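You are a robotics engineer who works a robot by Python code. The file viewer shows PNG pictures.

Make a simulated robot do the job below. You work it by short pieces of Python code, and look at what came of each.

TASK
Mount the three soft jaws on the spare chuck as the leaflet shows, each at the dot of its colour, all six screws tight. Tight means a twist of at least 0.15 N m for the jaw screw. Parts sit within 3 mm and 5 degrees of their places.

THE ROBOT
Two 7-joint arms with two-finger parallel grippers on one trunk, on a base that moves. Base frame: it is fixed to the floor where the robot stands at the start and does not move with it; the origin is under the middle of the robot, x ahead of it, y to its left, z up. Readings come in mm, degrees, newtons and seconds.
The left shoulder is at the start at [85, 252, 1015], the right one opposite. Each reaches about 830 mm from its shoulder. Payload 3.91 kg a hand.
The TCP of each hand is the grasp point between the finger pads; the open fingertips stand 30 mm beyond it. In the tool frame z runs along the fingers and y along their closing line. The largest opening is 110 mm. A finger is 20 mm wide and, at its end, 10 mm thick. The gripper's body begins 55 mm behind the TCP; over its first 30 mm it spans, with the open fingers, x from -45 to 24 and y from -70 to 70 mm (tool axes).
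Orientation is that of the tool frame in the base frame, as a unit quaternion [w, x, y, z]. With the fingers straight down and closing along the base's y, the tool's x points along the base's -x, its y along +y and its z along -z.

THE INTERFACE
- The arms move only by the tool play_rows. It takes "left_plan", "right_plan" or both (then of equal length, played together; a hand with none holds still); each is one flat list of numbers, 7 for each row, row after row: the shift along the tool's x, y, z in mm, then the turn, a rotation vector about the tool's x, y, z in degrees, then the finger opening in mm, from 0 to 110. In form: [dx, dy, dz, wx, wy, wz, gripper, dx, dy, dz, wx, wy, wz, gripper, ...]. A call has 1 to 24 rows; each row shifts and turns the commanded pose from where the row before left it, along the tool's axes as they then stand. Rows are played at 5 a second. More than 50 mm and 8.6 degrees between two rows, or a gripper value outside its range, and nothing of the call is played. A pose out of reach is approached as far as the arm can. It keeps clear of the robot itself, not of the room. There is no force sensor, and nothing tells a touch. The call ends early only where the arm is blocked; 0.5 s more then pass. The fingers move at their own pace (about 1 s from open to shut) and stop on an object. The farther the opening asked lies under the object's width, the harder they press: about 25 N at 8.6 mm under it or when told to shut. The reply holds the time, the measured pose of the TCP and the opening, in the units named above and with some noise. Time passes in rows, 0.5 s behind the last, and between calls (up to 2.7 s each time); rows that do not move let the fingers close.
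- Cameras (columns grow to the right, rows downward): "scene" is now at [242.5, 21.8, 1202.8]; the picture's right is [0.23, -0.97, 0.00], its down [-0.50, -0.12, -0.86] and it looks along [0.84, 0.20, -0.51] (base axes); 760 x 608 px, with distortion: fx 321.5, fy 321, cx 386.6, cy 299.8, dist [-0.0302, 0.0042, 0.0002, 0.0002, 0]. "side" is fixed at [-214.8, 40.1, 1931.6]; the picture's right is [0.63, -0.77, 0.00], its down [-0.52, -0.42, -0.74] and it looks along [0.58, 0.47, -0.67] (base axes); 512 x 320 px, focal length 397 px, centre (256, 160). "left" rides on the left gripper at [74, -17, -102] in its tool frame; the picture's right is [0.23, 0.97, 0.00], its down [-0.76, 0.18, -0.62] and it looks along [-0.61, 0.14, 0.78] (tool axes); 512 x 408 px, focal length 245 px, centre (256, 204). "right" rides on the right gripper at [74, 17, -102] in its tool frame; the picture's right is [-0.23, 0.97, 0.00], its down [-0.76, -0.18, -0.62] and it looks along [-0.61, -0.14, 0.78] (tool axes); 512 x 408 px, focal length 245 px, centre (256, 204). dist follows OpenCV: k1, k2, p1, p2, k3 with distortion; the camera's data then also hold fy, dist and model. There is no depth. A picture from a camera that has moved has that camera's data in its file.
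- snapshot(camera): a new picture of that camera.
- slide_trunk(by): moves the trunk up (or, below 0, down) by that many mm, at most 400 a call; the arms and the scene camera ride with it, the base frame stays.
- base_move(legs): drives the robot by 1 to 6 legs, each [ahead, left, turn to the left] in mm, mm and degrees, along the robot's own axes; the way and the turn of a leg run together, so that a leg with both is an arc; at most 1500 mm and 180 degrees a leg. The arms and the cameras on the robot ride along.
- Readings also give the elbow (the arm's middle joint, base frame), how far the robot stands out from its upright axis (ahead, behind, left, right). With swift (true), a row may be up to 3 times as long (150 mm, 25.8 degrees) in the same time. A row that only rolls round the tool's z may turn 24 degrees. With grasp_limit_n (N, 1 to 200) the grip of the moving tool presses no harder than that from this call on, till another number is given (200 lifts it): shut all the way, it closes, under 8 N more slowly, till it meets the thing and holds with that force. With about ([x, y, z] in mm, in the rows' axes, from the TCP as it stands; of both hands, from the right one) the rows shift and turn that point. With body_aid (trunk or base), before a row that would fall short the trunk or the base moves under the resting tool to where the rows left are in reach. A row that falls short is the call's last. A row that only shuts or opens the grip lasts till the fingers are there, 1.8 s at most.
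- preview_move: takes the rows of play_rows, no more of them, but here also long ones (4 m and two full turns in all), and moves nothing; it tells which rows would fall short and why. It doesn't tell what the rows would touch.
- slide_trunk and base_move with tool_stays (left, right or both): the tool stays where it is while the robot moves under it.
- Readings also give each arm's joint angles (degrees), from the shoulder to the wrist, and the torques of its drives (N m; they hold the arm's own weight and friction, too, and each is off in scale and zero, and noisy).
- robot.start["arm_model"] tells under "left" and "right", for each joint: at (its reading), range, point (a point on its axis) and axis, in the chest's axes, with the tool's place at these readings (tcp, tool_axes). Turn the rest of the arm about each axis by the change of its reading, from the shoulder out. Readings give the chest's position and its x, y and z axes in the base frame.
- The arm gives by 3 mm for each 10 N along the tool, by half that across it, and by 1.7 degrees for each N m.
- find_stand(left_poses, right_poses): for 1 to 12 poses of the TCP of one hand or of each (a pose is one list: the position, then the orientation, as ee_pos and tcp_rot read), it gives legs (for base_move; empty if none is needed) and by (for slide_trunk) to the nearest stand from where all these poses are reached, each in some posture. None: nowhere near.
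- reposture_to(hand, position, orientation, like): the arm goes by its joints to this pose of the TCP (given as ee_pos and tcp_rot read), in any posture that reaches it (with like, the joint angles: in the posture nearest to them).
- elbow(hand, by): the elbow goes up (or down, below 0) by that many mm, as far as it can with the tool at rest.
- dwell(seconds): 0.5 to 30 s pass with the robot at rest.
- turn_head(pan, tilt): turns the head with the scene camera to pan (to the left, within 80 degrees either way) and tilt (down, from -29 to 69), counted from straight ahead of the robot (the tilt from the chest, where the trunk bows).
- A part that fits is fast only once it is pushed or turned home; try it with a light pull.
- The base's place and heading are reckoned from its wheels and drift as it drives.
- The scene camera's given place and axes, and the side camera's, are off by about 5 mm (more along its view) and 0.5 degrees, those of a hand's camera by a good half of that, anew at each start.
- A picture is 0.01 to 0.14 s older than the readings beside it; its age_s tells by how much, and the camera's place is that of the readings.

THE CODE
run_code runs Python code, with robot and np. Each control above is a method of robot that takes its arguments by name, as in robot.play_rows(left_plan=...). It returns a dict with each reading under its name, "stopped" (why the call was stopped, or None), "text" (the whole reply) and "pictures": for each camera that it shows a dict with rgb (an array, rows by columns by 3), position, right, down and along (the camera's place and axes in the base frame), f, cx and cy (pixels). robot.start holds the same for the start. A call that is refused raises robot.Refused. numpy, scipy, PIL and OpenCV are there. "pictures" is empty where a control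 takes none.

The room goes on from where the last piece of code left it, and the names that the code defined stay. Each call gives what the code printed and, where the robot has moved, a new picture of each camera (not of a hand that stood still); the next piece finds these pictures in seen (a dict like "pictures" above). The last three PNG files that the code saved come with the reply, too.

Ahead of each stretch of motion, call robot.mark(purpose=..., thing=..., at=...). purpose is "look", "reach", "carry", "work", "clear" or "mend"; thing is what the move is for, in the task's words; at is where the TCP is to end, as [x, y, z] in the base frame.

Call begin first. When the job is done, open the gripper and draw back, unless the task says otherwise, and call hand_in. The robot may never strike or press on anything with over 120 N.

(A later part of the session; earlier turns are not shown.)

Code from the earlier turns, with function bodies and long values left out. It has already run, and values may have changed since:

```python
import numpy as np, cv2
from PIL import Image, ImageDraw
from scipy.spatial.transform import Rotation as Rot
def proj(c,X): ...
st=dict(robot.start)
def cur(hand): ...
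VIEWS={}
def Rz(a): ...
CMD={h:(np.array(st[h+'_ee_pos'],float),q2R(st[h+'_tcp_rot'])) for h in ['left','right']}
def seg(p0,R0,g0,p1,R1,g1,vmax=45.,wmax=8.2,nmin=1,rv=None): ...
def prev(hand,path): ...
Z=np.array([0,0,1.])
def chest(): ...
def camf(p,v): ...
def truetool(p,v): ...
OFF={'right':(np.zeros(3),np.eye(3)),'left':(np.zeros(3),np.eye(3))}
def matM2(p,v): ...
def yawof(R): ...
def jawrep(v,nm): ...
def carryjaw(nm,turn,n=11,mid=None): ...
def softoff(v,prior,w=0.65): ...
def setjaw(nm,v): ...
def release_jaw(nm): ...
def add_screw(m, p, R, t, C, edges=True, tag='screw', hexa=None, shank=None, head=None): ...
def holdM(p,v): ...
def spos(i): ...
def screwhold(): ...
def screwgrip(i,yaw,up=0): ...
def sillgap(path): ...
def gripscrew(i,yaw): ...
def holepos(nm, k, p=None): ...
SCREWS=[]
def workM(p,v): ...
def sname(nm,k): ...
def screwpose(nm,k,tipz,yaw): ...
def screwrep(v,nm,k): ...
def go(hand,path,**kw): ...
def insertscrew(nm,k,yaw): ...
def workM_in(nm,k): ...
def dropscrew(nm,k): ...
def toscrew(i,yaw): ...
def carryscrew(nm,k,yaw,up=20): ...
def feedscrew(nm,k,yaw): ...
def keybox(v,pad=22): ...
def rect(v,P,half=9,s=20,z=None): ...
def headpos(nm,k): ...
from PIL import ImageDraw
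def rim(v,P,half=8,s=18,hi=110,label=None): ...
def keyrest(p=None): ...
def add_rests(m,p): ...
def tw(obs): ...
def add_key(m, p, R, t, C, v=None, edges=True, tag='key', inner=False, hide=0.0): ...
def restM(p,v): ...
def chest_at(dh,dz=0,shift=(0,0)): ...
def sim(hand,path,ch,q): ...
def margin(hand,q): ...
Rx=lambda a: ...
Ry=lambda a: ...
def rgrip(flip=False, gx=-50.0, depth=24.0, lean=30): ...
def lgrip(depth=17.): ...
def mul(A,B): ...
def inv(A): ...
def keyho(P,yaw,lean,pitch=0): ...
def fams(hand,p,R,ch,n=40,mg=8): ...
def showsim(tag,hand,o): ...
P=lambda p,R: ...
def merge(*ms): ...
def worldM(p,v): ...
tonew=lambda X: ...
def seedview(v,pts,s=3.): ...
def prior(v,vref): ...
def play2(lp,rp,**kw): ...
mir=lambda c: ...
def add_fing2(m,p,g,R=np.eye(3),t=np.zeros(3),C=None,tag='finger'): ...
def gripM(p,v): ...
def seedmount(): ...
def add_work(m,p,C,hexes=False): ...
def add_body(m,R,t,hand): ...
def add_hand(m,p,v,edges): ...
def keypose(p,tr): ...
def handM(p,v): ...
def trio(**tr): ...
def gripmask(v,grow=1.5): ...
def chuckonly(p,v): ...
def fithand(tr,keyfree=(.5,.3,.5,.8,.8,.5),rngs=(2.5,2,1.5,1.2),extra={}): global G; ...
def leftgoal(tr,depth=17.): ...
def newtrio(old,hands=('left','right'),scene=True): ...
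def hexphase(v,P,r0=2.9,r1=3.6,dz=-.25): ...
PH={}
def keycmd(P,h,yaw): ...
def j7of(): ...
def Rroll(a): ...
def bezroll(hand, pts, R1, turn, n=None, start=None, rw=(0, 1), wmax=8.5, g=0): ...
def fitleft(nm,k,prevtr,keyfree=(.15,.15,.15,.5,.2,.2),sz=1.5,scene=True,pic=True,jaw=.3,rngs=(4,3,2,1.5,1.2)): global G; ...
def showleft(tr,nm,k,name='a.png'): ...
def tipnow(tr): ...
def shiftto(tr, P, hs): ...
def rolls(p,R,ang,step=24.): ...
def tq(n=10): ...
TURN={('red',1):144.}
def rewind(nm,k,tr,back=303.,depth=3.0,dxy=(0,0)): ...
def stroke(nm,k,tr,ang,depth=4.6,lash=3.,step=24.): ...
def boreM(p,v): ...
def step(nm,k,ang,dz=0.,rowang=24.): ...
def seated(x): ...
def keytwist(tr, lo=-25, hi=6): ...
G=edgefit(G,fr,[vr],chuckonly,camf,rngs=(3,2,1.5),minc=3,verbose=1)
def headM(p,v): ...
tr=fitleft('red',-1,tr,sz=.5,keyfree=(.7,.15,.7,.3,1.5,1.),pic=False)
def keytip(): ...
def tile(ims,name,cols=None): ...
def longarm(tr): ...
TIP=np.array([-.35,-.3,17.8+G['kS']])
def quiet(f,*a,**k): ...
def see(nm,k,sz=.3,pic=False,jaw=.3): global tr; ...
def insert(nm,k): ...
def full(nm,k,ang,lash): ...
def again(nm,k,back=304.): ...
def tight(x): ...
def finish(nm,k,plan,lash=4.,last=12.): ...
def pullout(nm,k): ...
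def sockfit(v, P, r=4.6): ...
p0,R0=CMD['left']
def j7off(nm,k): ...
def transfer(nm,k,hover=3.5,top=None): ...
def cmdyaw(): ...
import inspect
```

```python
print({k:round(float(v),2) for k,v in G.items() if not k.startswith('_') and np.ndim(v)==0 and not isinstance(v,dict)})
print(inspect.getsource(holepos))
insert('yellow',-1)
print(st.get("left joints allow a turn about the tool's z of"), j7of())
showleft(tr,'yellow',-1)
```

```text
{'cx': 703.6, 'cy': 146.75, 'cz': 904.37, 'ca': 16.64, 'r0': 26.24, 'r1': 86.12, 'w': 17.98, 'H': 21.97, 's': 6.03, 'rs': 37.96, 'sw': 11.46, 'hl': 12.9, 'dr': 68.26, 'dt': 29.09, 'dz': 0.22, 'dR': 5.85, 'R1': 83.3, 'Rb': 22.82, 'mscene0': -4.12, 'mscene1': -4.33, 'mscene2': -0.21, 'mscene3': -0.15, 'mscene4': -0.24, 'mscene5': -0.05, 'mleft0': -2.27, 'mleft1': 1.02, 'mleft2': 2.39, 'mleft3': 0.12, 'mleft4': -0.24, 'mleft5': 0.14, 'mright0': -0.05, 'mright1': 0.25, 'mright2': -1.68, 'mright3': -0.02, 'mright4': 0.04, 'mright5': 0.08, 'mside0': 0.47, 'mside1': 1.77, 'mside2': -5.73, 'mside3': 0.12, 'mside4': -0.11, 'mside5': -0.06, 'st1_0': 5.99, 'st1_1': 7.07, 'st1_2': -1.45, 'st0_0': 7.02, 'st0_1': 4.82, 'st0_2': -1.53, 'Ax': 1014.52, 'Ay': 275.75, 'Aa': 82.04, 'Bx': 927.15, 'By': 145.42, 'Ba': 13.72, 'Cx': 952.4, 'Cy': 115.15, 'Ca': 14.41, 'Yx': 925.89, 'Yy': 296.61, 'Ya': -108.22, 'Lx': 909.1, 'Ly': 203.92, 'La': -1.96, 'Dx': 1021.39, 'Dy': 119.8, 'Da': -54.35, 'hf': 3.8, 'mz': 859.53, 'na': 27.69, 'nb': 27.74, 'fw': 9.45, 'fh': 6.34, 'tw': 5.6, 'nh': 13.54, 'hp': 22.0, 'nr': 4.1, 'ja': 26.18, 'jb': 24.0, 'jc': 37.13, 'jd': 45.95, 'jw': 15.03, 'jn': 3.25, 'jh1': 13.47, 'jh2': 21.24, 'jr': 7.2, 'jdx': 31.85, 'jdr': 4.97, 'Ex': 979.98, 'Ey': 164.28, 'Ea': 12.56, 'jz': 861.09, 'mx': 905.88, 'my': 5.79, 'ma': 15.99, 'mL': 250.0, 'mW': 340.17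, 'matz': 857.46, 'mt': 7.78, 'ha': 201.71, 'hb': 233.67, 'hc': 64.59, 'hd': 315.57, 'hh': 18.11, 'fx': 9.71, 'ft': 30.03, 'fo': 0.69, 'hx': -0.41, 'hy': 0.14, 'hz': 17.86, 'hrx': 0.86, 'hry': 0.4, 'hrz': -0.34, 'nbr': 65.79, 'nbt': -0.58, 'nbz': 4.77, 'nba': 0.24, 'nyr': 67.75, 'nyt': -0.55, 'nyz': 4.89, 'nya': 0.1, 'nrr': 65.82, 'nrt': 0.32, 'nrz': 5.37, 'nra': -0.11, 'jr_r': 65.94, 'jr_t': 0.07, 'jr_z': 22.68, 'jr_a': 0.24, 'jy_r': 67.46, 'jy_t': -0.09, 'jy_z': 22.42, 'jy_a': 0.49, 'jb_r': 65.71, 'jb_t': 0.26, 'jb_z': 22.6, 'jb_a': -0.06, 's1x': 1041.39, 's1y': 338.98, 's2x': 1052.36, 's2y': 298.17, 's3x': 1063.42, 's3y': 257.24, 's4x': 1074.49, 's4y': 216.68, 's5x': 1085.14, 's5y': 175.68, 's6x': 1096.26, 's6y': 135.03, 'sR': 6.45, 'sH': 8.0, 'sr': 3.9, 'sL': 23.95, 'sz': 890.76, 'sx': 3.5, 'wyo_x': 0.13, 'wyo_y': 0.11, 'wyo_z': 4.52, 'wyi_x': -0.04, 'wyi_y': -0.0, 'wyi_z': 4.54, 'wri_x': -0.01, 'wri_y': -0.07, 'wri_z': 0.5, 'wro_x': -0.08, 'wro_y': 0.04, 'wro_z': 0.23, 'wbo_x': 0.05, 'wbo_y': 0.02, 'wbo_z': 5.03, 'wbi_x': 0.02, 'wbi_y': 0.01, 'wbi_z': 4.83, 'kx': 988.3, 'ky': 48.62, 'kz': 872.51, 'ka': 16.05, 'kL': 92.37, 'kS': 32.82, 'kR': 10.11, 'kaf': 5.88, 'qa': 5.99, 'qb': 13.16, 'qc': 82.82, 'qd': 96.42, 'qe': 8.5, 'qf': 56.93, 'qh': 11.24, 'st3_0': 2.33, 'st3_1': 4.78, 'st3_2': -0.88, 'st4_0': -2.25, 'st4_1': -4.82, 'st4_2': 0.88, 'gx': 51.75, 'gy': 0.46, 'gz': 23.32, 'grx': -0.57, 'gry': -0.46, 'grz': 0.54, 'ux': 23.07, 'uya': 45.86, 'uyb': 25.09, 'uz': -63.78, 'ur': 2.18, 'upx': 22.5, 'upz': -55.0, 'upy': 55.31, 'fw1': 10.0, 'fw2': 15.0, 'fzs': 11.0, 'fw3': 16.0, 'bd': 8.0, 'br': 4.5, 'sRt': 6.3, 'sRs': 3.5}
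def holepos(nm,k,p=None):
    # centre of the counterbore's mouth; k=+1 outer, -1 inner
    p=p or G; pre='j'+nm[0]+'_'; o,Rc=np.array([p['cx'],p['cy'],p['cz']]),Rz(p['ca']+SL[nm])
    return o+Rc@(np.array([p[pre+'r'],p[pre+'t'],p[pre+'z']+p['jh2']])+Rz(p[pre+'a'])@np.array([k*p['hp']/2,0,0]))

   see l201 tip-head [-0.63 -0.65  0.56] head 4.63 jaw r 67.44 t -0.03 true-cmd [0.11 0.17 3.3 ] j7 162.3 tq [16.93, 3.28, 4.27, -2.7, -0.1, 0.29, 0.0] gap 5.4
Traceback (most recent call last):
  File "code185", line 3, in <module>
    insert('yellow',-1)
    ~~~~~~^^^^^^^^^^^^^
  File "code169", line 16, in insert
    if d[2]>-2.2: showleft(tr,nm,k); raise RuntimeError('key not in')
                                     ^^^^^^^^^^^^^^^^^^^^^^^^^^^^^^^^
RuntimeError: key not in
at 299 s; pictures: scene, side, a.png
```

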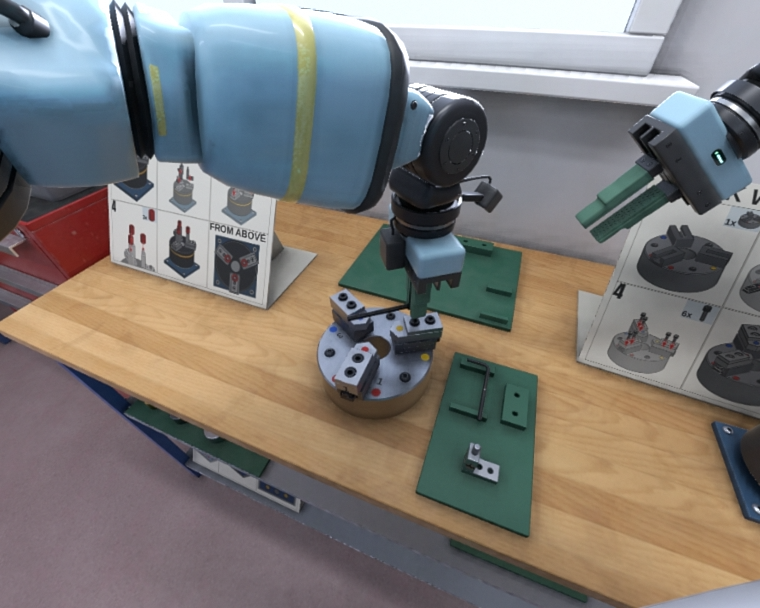

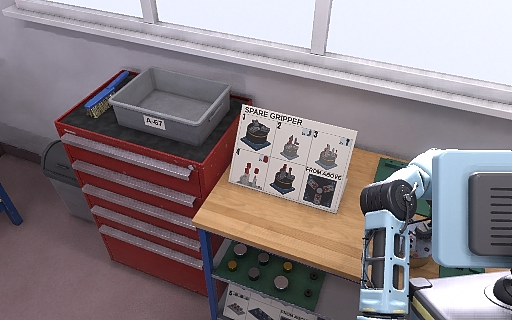

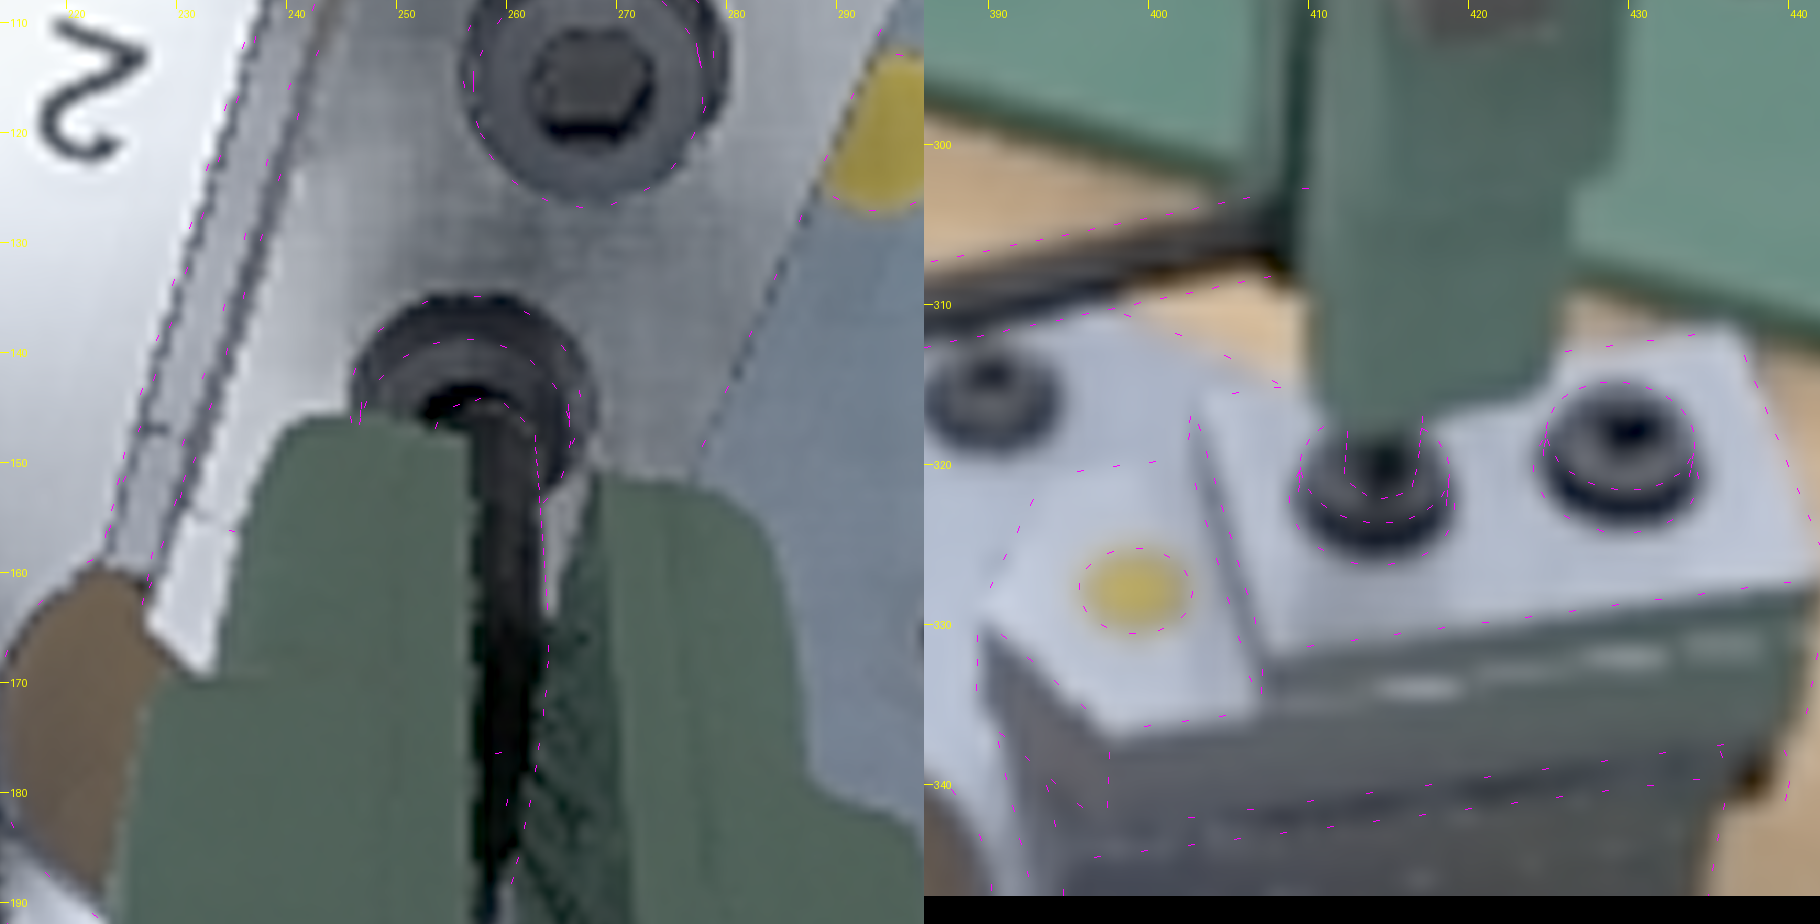

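```python
nm,k='yellow',-1
robot.mark(purpose='mend',thing='hex key into the yellow inner screw',at=[float(x) for x in CMD['left'][0]+[.6,.6,0]])
p0,R0=CMD['left']
quiet(go,'left',[(p0+[0,0,2.8],R0,0),(p0+[.4,.4,2.8],R0,0),(p0+[.75,.75,2.8],R0,0),(p0+[.75,.75,2.6],R0,0)])
d=see(nm,k,pic=True); print(cur('left')[0]-CMD['left'][0])
```

```text
see l203 tip-head [-0.2  -0.25  0.53] head 4.69 jaw r 67.41 t -0.07 true-cmd [-0.13  0.    0.73] j7 162.1 tq [20.99, 3.26, 5.52, -4.52, -0.15, 0.25, -0.01] gap 5.4
[-0.84 -0.88 -0.14]
at 300 s; pictures: scene, side, a.png
```

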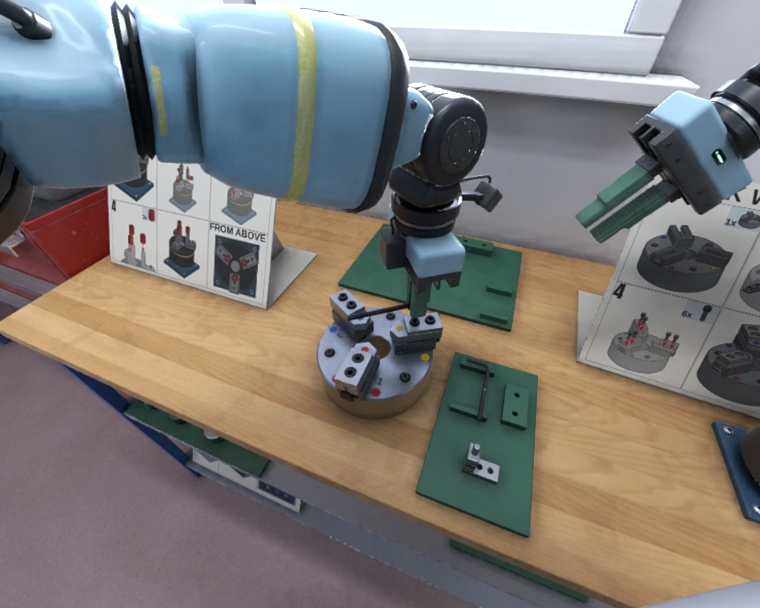

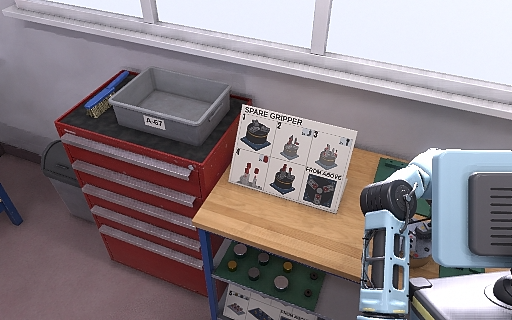

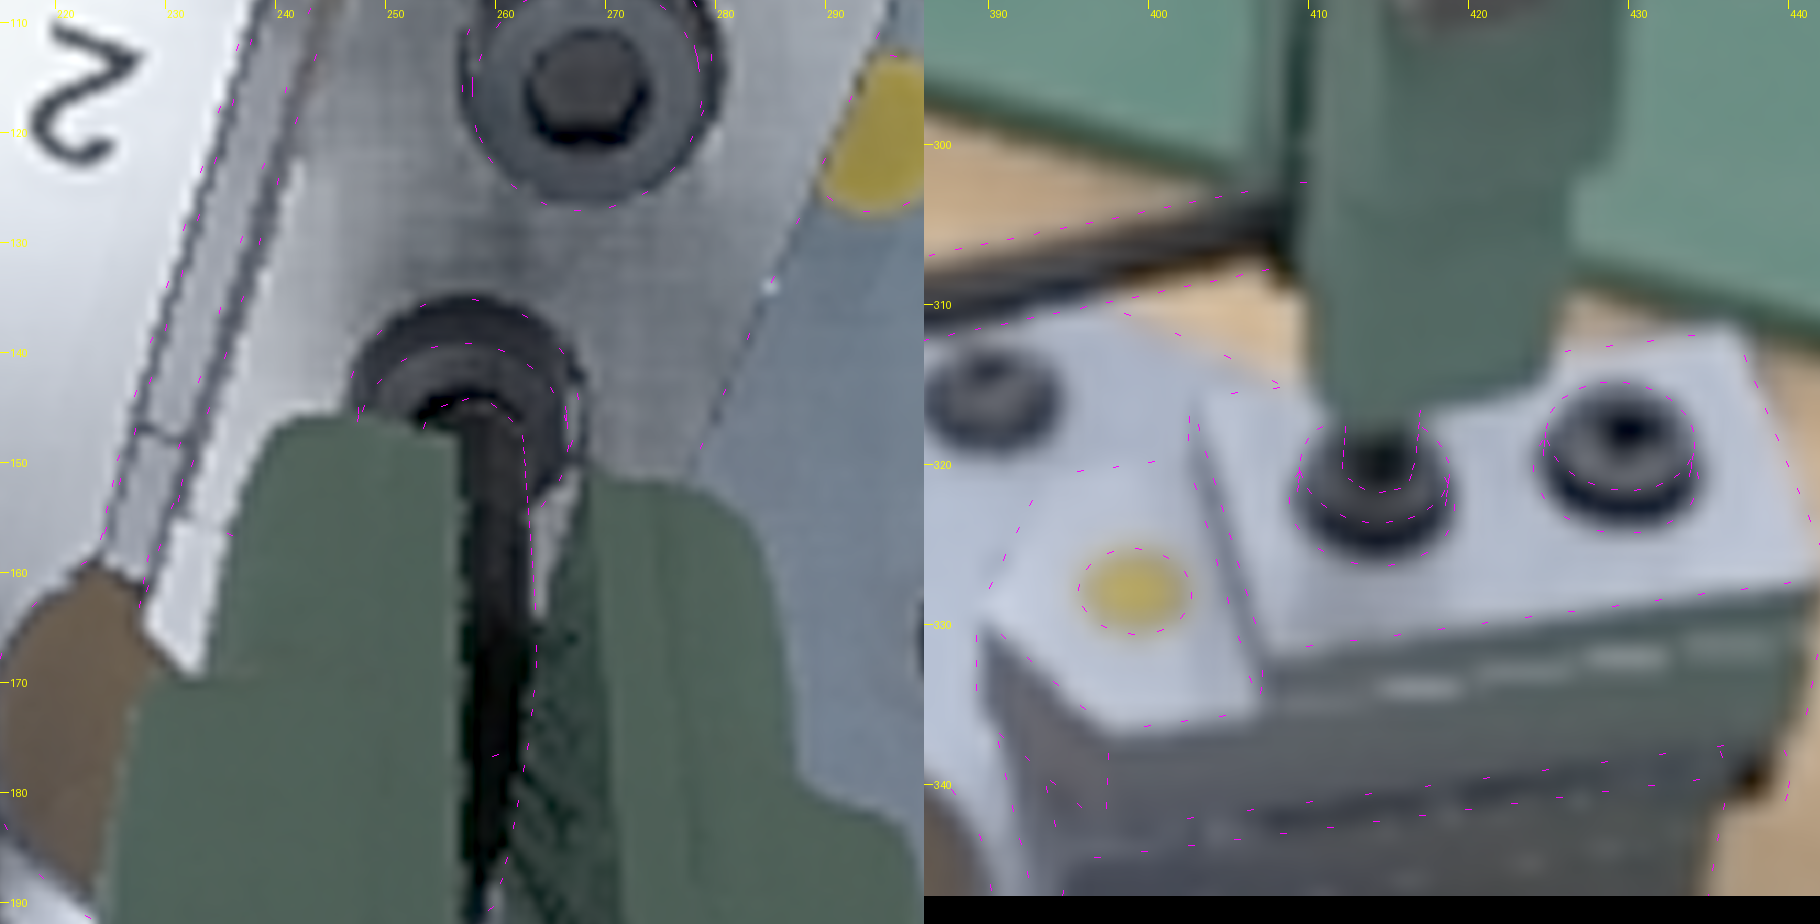

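```python
P=headpos('yellow',-1); ims=[]; res=[]
for v in [k_ for k_ in VIEWS if k_[0]=='l'][-75:]:
    try:
        c=camf(G,v); u_=proj(c,P)[0]
        if not(15<u_[0]<497 and 15<u_[1]<393): continue
        dist=np.linalg.norm(c['position']-P)
        if dist>200: continue
        r_=sockfit(v,P); res.append((v,round(dist),r_)); print(v,round(dist),r_)
    except Exception as e: print(v,e)
sel=[r_[0] for r_ in res if r_[2][1][0] is not None][-9:]+['l199','l201','l203']
ims=[rim(v,P) for v in sel]
W=ims[0].width; sheet=Image.new('RGB',(W*6,W*2))
for i,im in enumerate(ims): sheet.paste(im,((i%6)*W,(i//6)*W))
sheet.save('a.png')
```

```text
l151 185 (array([0.34, 0.01]), [(23.2, 0.09), (21.5, 0.13)])
l153 181 (array([0.25, 0.04]), [(22.4, 0.09), (21.2, 0.12)])
l155 184 (array([ 0.24, -0.07]), [(17.1, 0.07), (14.8, 0.09)])
l158 184 (array([ 0.24, -0.07]), [(17.3, 0.07), (14.9, 0.1)])
l179 187 (array([0.18, 0.03]), [(27.1, 0.03), (23.4, 0.05)])
l189 198 (array([ 0.21, -0.06]), [(19.7, 0.07), (19.4, 0.12)])
l193 200 (array([0.33, 0.09]), [(9.8, 0.05), (14.6, 0.1)])
l195 198 (array([0.28, 0.07]), [(21.7, 0.11), (21.5, 0.17)])
l197 186 (array([0.21, 0.09]), [(22.6, 0.09), (21.8, 0.14)])
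l199 172 (array([ 0.67, -0.7 ]), [None, None])
l201 169 (array([ 0.18, -1.76]), [None, None])
l203 169 (array([ 0.29, -0.8 ]), [None, None])
at 300 s; pictures: a.png
```

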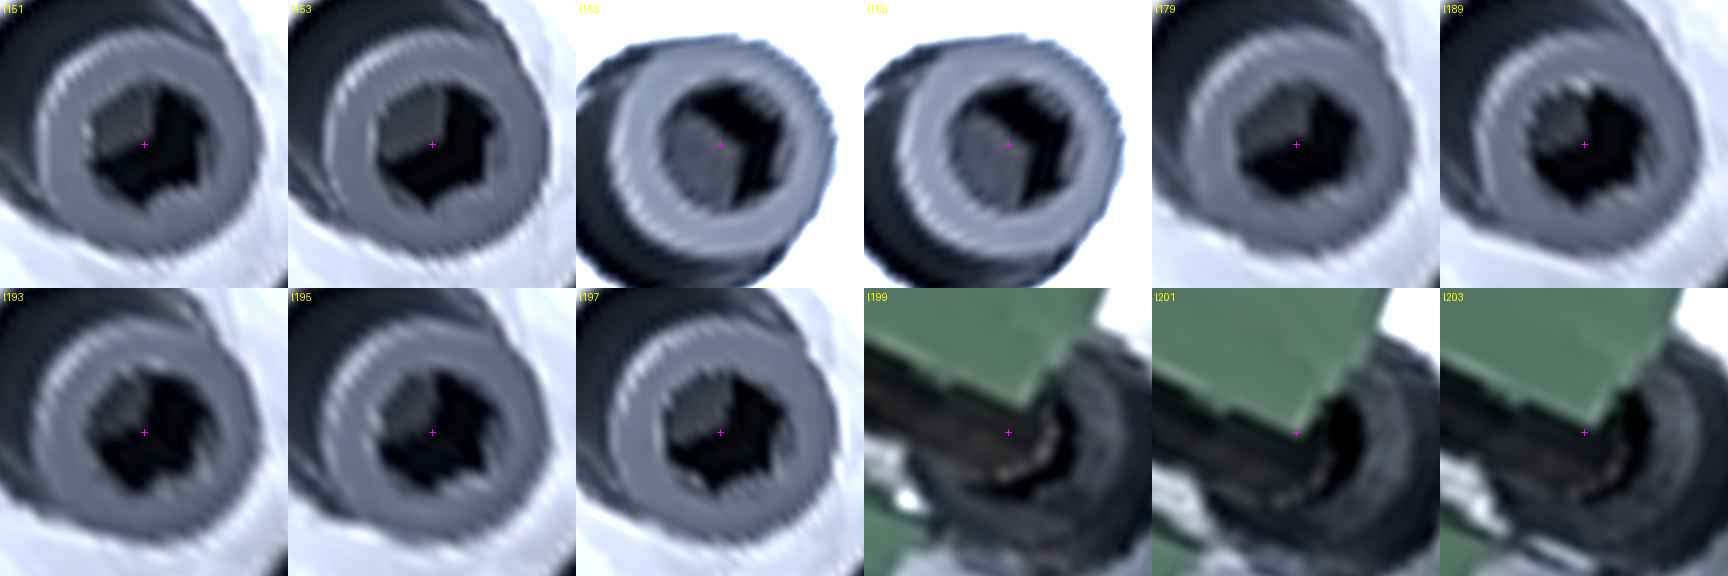

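```python
ims=[]
vs=['l177','l179','l183','l185','l187','l189','l197','l199','l201','l203']
for v in vs:
    im=np.asarray(VIEWS[v]['c']['rgb'],float)[130:166,240:276]
    im=Image.fromarray(np.clip((im/110)**.7*255,0,255).astype(np.uint8)).resize((360,360),Image.BICUBIC); d=ImageDraw.Draw(im); d.text((3,3),v,fill=(255,255,0))
    for x in range(0,360,50): d.line([x,0,x,6],fill=(255,0,255)); d.line([0,x,6,x],fill=(255,0,255))
    ims.append(im)
sheet=Image.new('RGB',(1800,720))
for i,im in enumerate(ims): sheet.paste(im,((i%5)*360,(i//5)*360))
sheet.save('a.png')
for v in vs:
    pt,Rt=truetool(G,v); tip=pt+Rt@TIP; s_=min(SCREWS,key=lambda s:np.linalg.norm((headpos(*s)-tip)[:2])); print(v,s_,(tip-headpos(*s_)).round(2),'tool',(Rt.T@(tip-headpos(*s_))).round(2))
```

```text
l177 ('red', -1) [-0.03 -0.04 -2.86] tool [0.01 0.05 2.86]
l179 ('red', -1) [-0.39  0.36 -4.07] tool [ 0.1  -0.53  4.07]
l183 ('red', 1) [ 0.15 -0.25  2.87] tool [-0.19  0.22 -2.87]
l185 ('red', 1) [ 0.34 -0.2   0.25] tool [-0.07  0.39 -0.25]
l187 ('red', 1) [-1.07  0.    0.35] tool [-0.38 -1.   -0.35]
l189 ('red', 1) [-0.93 -0.17  0.15] tool [-0.59 -0.73 -0.15]
l197 ('red', 1) [-0.76  0.58 -4.65] tool [-0.01 -0.93  4.65]
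l199 ('yellow', -1) [1.2  0.32 2.98] tool [ 0.77 -1.   -2.98]
l201 ('yellow', -1) [-0.59 -0.69  0.5 ] tool [-0.05  0.9  -0.51]
l203 ('yellow', -1) [-0.2  -0.25  0.53] tool [-0.    0.32 -0.53]
at 300 s; pictures: a.png
```

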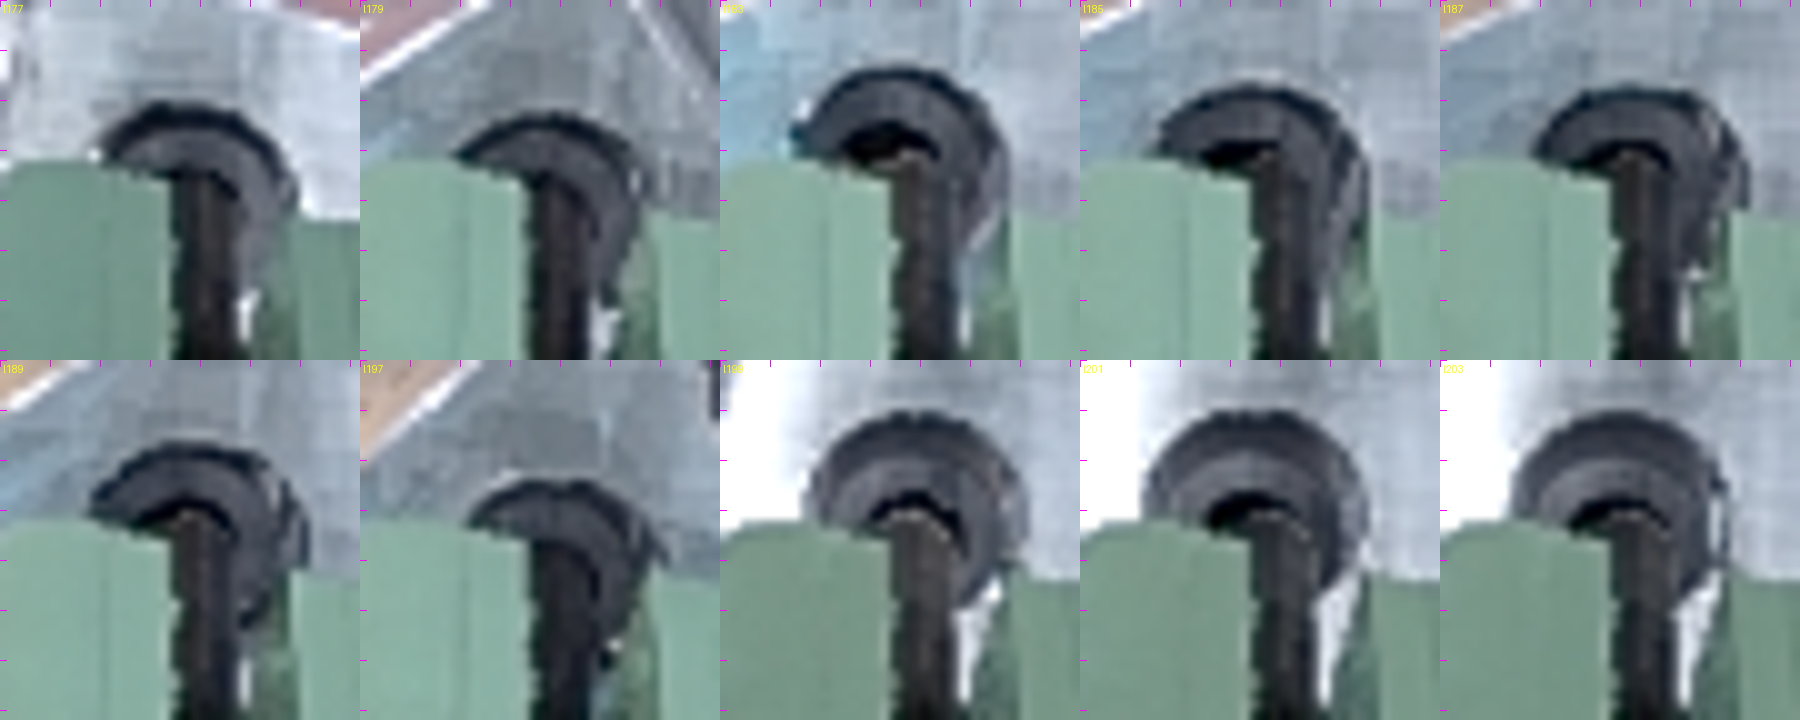

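```python
def tipzoom(vs,name='a.png'):
    ims=[]
    for v in vs:
        im=np.asarray(VIEWS[v]['c']['rgb'],float)[130:166,240:276]
        im=Image.fromarray(np.clip((im/110)**.7*255,0,255).astype(np.uint8)).resize((360,360),Image.BICUBIC); d=ImageDraw.Draw(im); d.text((3,3),v,fill=(255,255,0))
        for x in range(0,360,50): d.line([x,0,x,6],fill=(255,0,255)); d.line([0,x,6,x],fill=(255,0,255))
        ims.append(im)
    n=min(5,len(ims)); sheet=Image.new('RGB',(360*n,360*((len(ims)+4)//5)))
    for i,im in enumerate(ims): sheet.paste(im,((i%5)*360,(i//5)*360))
    sheet.save(name)
p0,R0=CMD['left']; s_=R0@np.array([.8,.1,0])
quiet(go,'left',[(p0+Z*1.8,R0,0),(p0+s_+Z*1.8,R0,0),(p0+s_+Z*1.2,R0,0),(p0+s_-Z*.3,R0,0)])
d=see(nm,k); print(cur('left')[0]-CMD['left'][0]); tipzoom(['l203',tr['left']])
```

```text
see l205 tip-head [ 1.2  -0.06  0.01] head 4.7 jaw r 67.49 t -0.11 true-cmd [0.68 0.51 0.51] j7 162.0 tq [20.8, 4.16, 5.87, -3.92, -0.01, 0.4, 0.01] gap 5.4
[-0.02 -0.42  0.96]
at 301 s; pictures: scene, side, a.png
```

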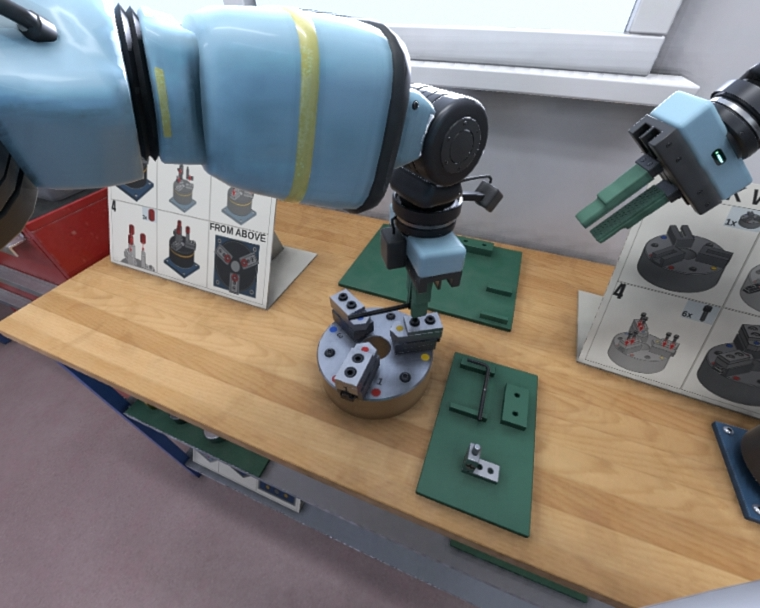

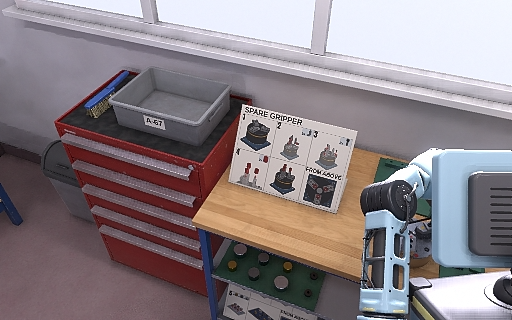

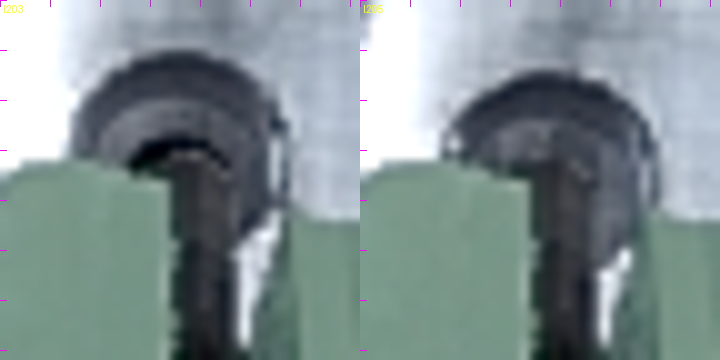

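```python
p0,R0=CMD['left']; s_=R0@np.array([-.2,.2,0])
quiet(go,'left',[(p0+s_-Z*.6,R0@Rroll(-5),0),(p0+s_-Z*1.,R0@Rroll(0),0),(p0+s_-Z*1.4,R0@Rroll(5),0),(p0+s_-Z*2,R0@Rroll(8),0)])
d=see(nm,k); print(cur('left')[0]-CMD['left'][0]); tipzoom(['l203','l205',tr['left']])
```

```text
see l207 tip-head [ 0.98  0.28 -2.63] head 4.72 jaw r 67.49 t -0.09 true-cmd [ 0.78  0.88 -0.1 ] j7 155.4 tq [22.91, 4.27, 6.49, -3.78, 0.01, 0.09, -0.01] gap 5.4
[ 0.96 -0.18 -0.54]
at 302 s; pictures: scene, left, side, a.png
```

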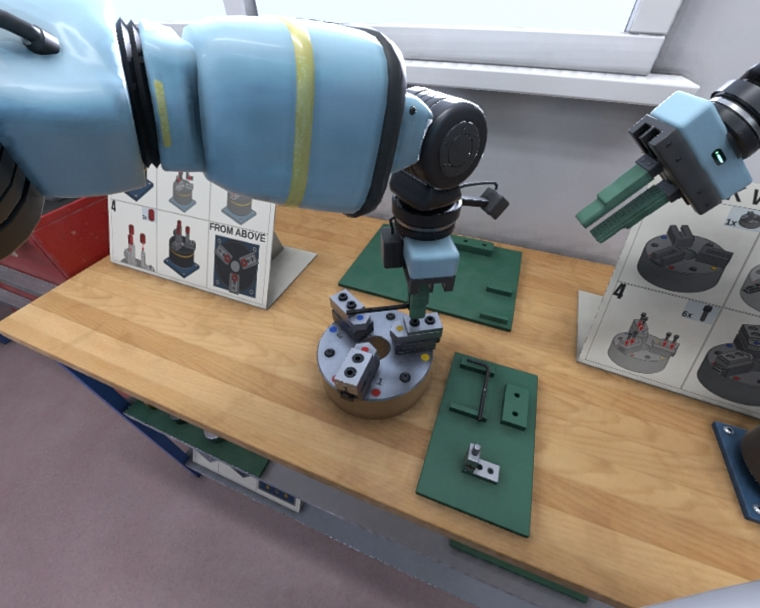

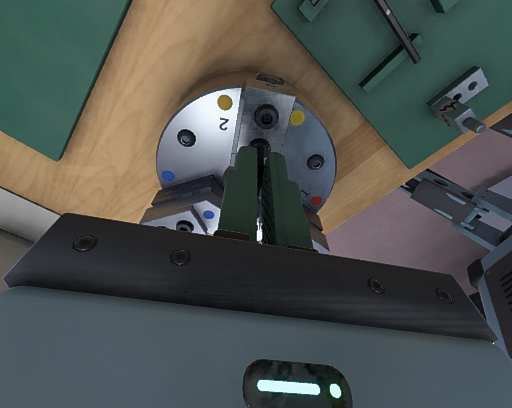

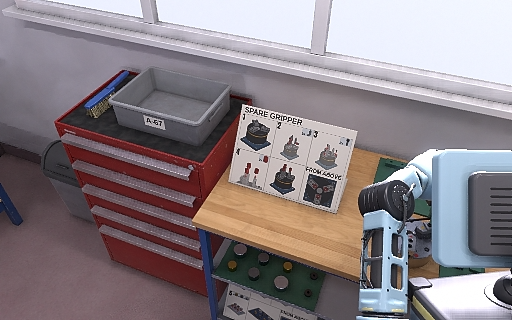

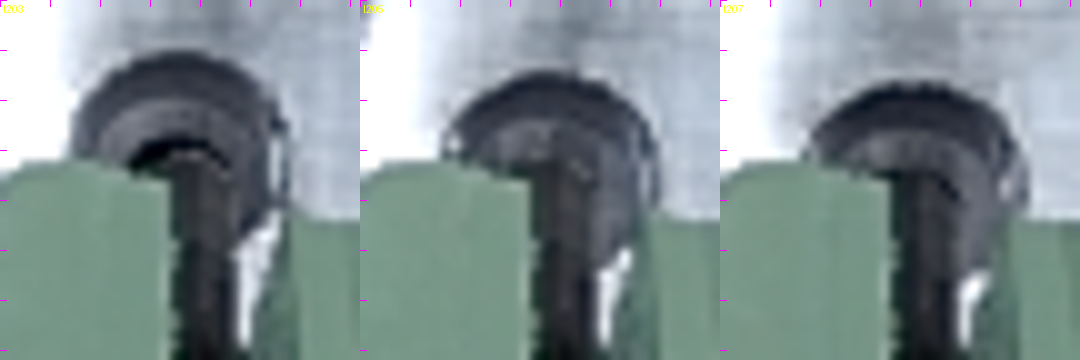

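```python
for v in [k_ for k_ in VIEWS if k_[0]=='l' and int(k_[1:])>=125]:
    pt,Rt=truetool(G,v); tip=pt+Rt@TIP; s_=min(SCREWS,key=lambda s:np.linalg.norm((headpos(*s)-tip)[:2])); 
    pc,Rc_=VIEWS[v]['cmd']
    print(v,s_,'yaw',round(np.degrees(np.arctan2(-Rt[1,0],-Rt[0,0]))),(tip-headpos(*s_)).round(2),'tool',(Rt.T@(tip-headpos(*s_))).round(2),'cmd',(pc+Rc_[:,2]*50.6-headpos(*s_)).round(2),'gap',VIEWS[v]['gap'])
```

```text
Traceback (most recent call last):
  File "code192", line 1, in <module>
    for v in [k_ for k_ in VIEWS if k_[0]=='l' and int(k_[1:])>=125]:
                                                   ~~~^^^^^^^^
ValueError: invalid literal for int() with base 10: 'eft0'
at 302 s; pictures: none, as the robot has not moved
```

```python
def intab(lo=125):
  for v in [k_ for k_ in VIEWS if k_[0]=='l' and k_[1:].isdigit() and int(k_[1:])>=lo]:
    pt,Rt=truetool(G,v); tip=pt+Rt@TIP; s_=min(SCREWS,key=lambda s:np.linalg.norm((headpos(*s)-tip)[:2])); 
    pc,Rc_=VIEWS[v]['cmd']
    print(v,s_,'yaw',round(np.degrees(np.arctan2(-Rt[1,0],-Rt[0,0]))),(tip-headpos(*s_)).round(2),'tool',(Rt.T@(tip-headpos(*s_))).round(2),'cmd',(pc+Rc_[:,2]*50.6-headpos(*s_)).round(2),'gap',VIEWS[v]['gap'])
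intab()
```

```text
l127 ('red', 1) yaw 135 [-0.11 -0.15  9.04] tool [ 0.02  0.17 -9.04] cmd [ 0.41 -1.24  9.77] gap 5.5
l129 ('red', 1) yaw 135 [ 0.11 -0.03  1.07] tool [ 0.1  -0.06 -1.07] cmd [ 0.25 -1.    1.39] gap 5.5
l131 ('red', 1) yaw -9 [-0.07  0.02 -0.69] tool [0.08 0.01 0.69] cmd [ 0.1  -1.   -0.61] gap 5.5
l133 ('red', 1) yaw 165 [-0.26  0.08 -1.29] tool [-0.27 -0.    1.29] cmd [ 0.3  -1.1  -1.31] gap 5.5
l135 ('red', 1) yaw 108 [ 0.28 -0.15 -0.46] tool [ 0.23 -0.22  0.46] cmd [ 0.3  -1.1   0.13] gap 5.5
l137 ('red', 1) yaw 165 [-0.29  0.45 -1.68] tool [-0.39 -0.36  1.68] cmd [ 0.2  -1.01 -1.23] gap 5.5
l139 ('red', 1) yaw 108 [ 0.29 -0.13 -1.08] tool [ 0.21 -0.24  1.08] cmd [ 0.2  -1.01 -1.11] gap 5.5
l141 ('red', 1) yaw -60 [-0.19 -0.71 -3.  ] tool [-0.52 -0.52  3.  ] cmd [ 0.06 -0.91 -2.99] gap 5.5
l143 ('red', 1) yaw 164 [-0.18  0.18 -3.25] tool [-0.22 -0.13  3.25] cmd [ 0.06 -0.91 -2.99] gap 5.5
l145 ('red', 1) yaw 107 [ 0.28 -0.11 -3.23] tool [ 0.18 -0.23  3.23] cmd [-0.04 -0.91 -2.73] gap 5.5
l147 ('red', 1) yaw 167 [-0.26  0.25 -4.26] tool [-0.3  -0.19  4.26] cmd [-0.04 -0.91 -3.62] gap 5.5
l149 ('red', 1) yaw 110 [ 0.15  0.14 -3.94] tool [-0.09 -0.2   3.94] cmd [-0.14 -0.91 -3.51] gap 5.5
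l151 ('red', 1) yaw -129 [-1.11 -0.19 -4.85] tool [-0.84 -0.71  4.85] cmd [-0.14 -0.91 -4.94] gap 5.8
l153 ('red', 1) yaw -134 [-0.7  -0.2  -4.79] tool [-0.61 -0.34  4.8 ] cmd [-0.14 -0.91 -4.94] gap 6.7
l155 ('red', -1) yaw 83 [ 0.16 -0.17  7.76] tool [ 0.18 -0.21 -7.76] cmd [-0.17 -0.53  8.15] gap 5.5
l158 ('red', -1) yaw 83 [ 0.16 -0.17  7.76] tool [ 0.18 -0.21 -7.76] cmd [-0.17 -0.53  8.15] gap 5.5
l159 ('red', -1) yaw 143 [0.   0.24 7.56] tool [-0.1  -0.2  -7.56] cmd [-0.17 -0.53  8.15] gap 5.5
l161 ('red', -1) yaw 143 [-0.04 -0.01  0.87] tool [-0.02  0.04 -0.87] cmd [-0.27 -0.92  1.79] gap 5.5
l163 ('red', -1) yaw 168 [-0.17  0.26  0.05] tool [-0.22 -0.22 -0.05] cmd [-0.25 -0.96  0.42] gap 5.4
l165 ('red', -1) yaw 112 [-0.14 -0.26 -0.35] tool [0.19 0.22 0.35] cmd [-0.25 -0.96  0.26] gap 5.4
l167 ('red', -1) yaw 168 [-0.22  0.14 -1.34] tool [-0.25 -0.09  1.34] cmd [-0.21 -0.9  -0.94] gap 5.4
l169 ('red', -1) yaw 111 [ 0.03 -0.09 -1.43] tool [0.09 0.01 1.44] cmd [-0.21 -0.9  -0.62] gap 5.4
l171 ('red', -1) yaw 168 [-0.18  0.26 -1.13] tool [-0.23 -0.22  1.13] cmd [-0.23 -0.88 -1.59] gap 5.4
l173 ('red', -1) yaw 111 [ 0.15 -0.37 -2.82] tool [ 0.39 -0.    2.83] cmd [-0.23 -0.88 -2.42] gap 5.4
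l175 ('red', -1) yaw 168 [-0.25  0.17 -3.38] tool [-0.3  -0.11  3.37] cmd [-0.32 -0.75 -2.95] gap 5.4
l177 ('red', -1) yaw 111 [-0.03 -0.04 -2.86] tool [0.01 0.05 2.86] cmd [-0.32 -0.75 -2.56] gap 5.4
l179 ('red', -1) yaw -120 [-0.39  0.36 -4.07] tool [ 0.1  -0.53  4.07] cmd [-0.32 -0.75 -3.79] gap 6.0
l181 ('red', -1) yaw -108 [-0.73  0.47  2.31] tool [ 0.23 -0.84 -2.31] cmd [-0.32 -0.75  2.21] gap 5.3
l183 ('red', 1) yaw -111 [ 0.15 -0.25  2.87] tool [-0.19  0.22 -2.87] cmd [ 0.28 -0.97  2.89] gap 5.3
l185 ('red', 1) yaw -111 [ 0.34 -0.2   0.25] tool [-0.07  0.39 -0.25] cmd [-0.   -0.8  -4.02] gap 5.3
l187 ('red', 1) yaw -111 [-1.07  0.    0.35] tool [-0.38 -1.   -0.35] cmd [-1.   -0.45 -3.52] gap 5.3
l189 ('red', 1) yaw -119 [-0.93 -0.17  0.15] tool [-0.59 -0.73 -0.15] cmd [-0.65 -0.1  -2.72] gap 5.3
l191 ('red', 1) yaw -116 [-1.52  0.17  1.24] tool [-0.51 -1.44 -1.24] cmd [-0.95 -0.15  1.58] gap 5.3
l193 ('red', 1) yaw -116 [-0.75  0.9  -0.24] tool [ 0.49 -1.07  0.24] cmd [-0.15 -0.15 -1.19] gap 5.3
l195 ('red', 1) yaw -116 [-0.83  0.7  -1.82] tool [ 0.26 -1.05  1.82] cmd [-0.15 -1.3  -1.69] gap 5.3
l197 ('red', 1) yaw -128 [-0.76  0.58 -4.65] tool [-0.01 -0.93  4.65] cmd [-0.15 -0.6  -4.09] gap 5.7
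l199 ('yellow', -1) yaw 143 [1.17 0.41 2.95] tool [ 0.69 -1.05 -2.94] cmd [ 0.29 -1.01  3.73] gap 5.4
l201 ('yellow', -1) yaw 142 [-0.62 -0.59  0.47] tool [-0.13  0.84 -0.48] cmd [-0.92 -1.43 -2.81] gap 5.4
l203 ('yellow', -1) yaw 142 [-0.23 -0.16  0.5 ] tool [-0.08  0.26 -0.5 ] cmd [-0.17 -0.68 -0.21] gap 5.4
l205 ('yellow', -1) yaw 142 [ 1.2  -0.12 -0.01] tool [ 1.02 -0.64  0.02] cmd [ 0.41 -1.25 -0.51] gap 5.4
l207 ('yellow', -1) yaw 135 [ 0.98  0.28 -2.63] tool [ 0.49 -0.88  2.63] cmd [ 0.13 -1.28 -2.51] gap 5.4
at 302 s; pictures: none, as the robot has not moved
```

```python
TIP=np.array([-.55,.35,50.6]); TURN[(nm,k)]=3.
print(st.get("left joints allow a turn about the tool's z of"))
robot.mark(purpose='work',thing='yellow inner jaw screw',at=[float(x) for x in CMD['left'][0]-Z*2])
full(nm,k,322,0); tipzoom(['l207',tr['left']],'b.png'); showleft(tr,nm,k)
```

```text
[330.0, -20.0]
turned 325.0 allowed [10.0, -340.0]
   see l209 tip-head [ 0.34 -0.43 -4.17] head 3.67 jaw r 67.42 t -0.18 true-cmd [ 0.81  0.74 -0.27] j7 -158.6 tq [23.93, 1.54, 8.24, -0.27, 0.16, -0.01, -0.01] gap 5.4
at 305 s; pictures: scene, left, side, b.png, a.png
```

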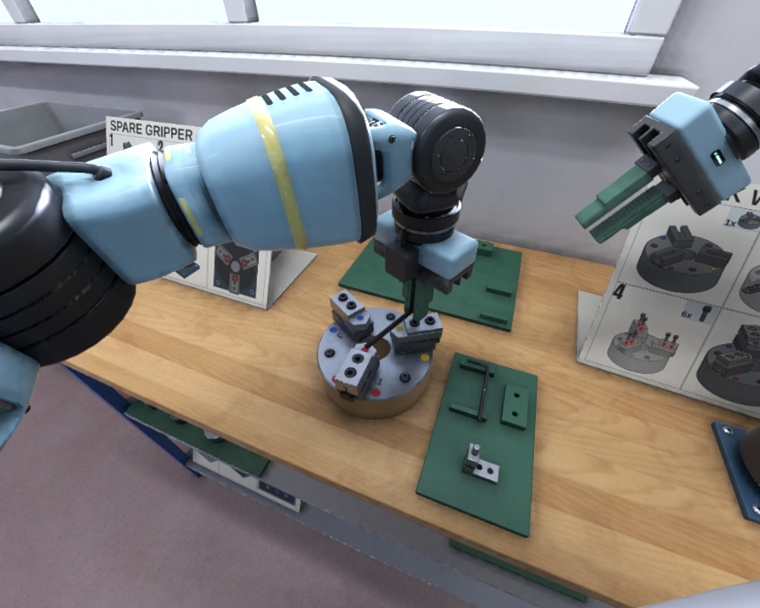

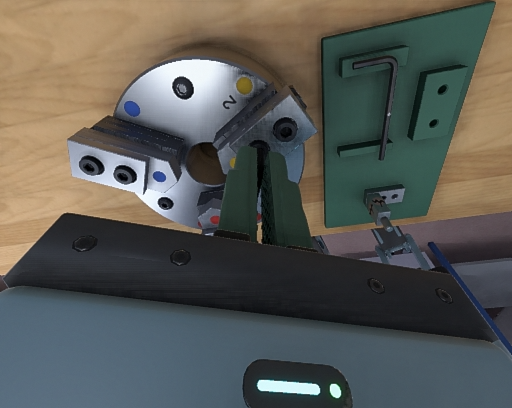

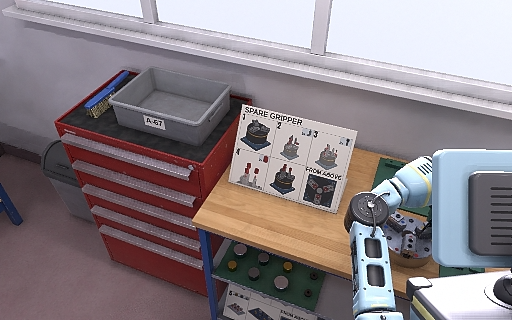

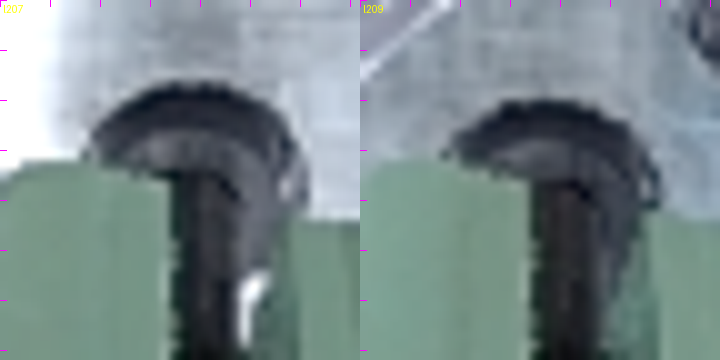

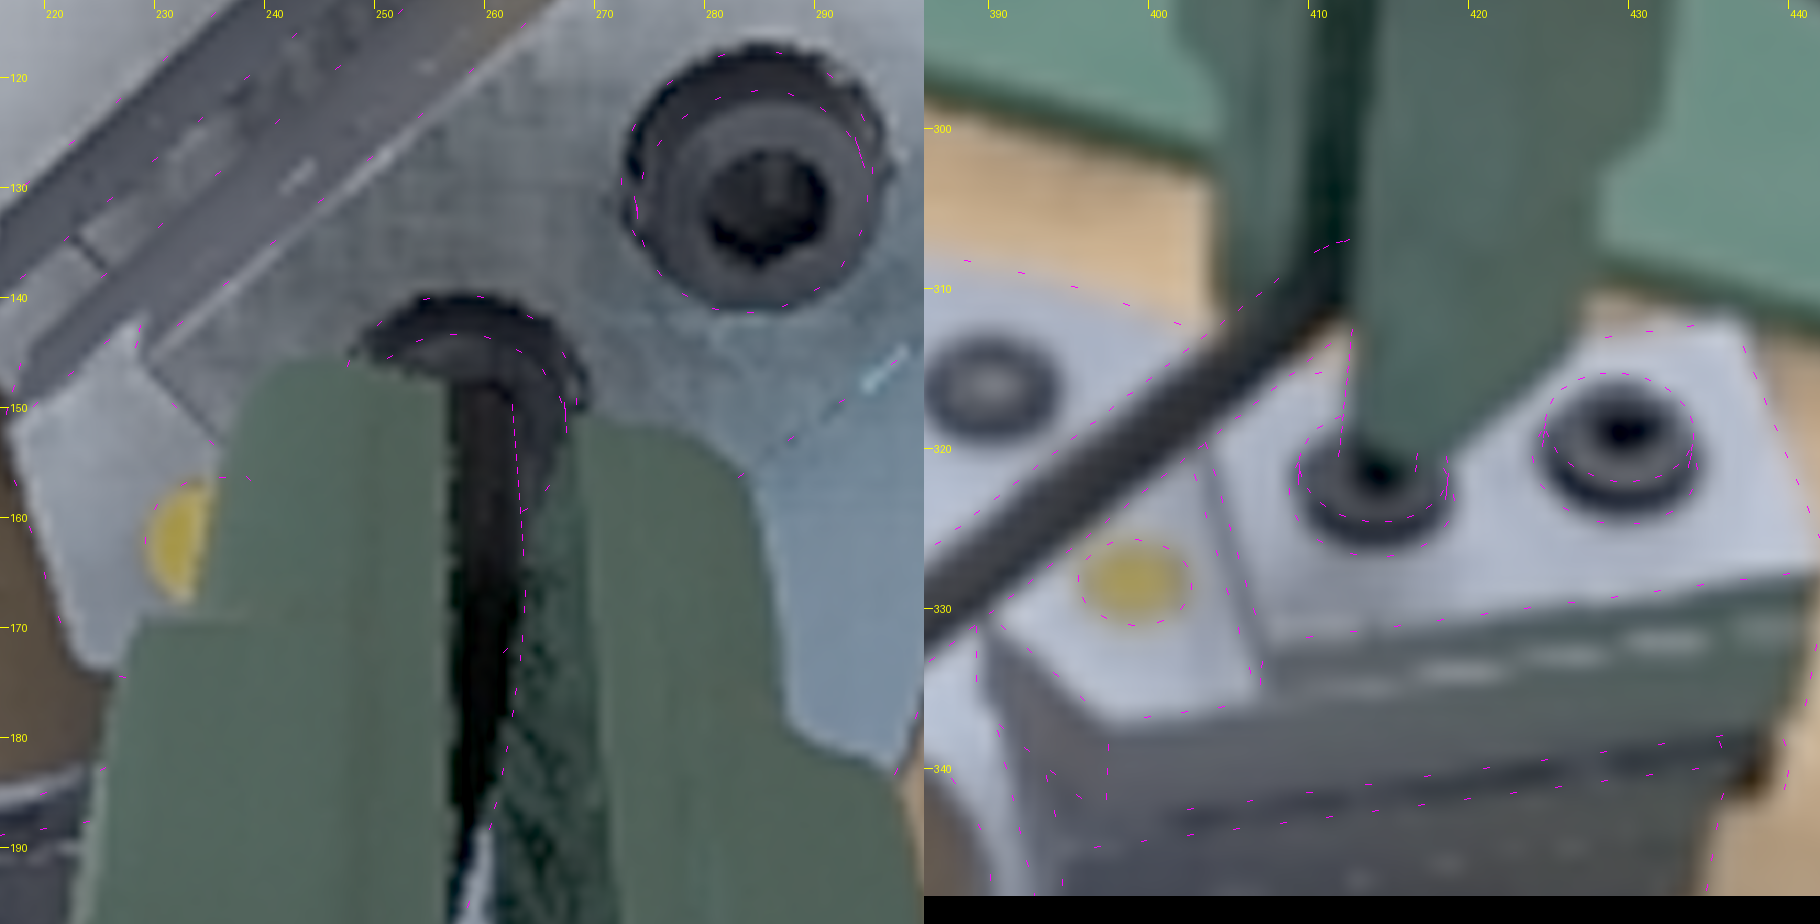

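```python
u_=Rz(G['ca']+120)@np.array([1.,0,0]); p0,R0=CMD['left']
robot.mark(purpose='work',thing='yellow jaw, nudged to its dot',at=[float(x) for x in p0+u_*2])
quiet(go,'left',[(p0+u_*1.3,R0,0),(p0+u_*2.6,R0,0),(p0+u_*2.6,R0,0),(p0+u_*2.0,R0,0)])
G['jy_r']=66.3; G['nyr']=66.5
d=see(nm,k,pic=True,jaw=2); print(cur('left')[0]-CMD['left'][0])
```

```text
see l211 tip-head [-0.36  0.14 -4.2 ] head 3.74 jaw r 66.58 t -0.29 true-cmd [ 0.8   0.51 -0.24] j7 -158.2 tq [23.62, 0.94, 8.17, -0.83, 0.23, -0.49, -0.04] gap 5.4
[-0.13 -0.57 -0.6 ]
at 306 s; pictures: scene, side, a.png
```

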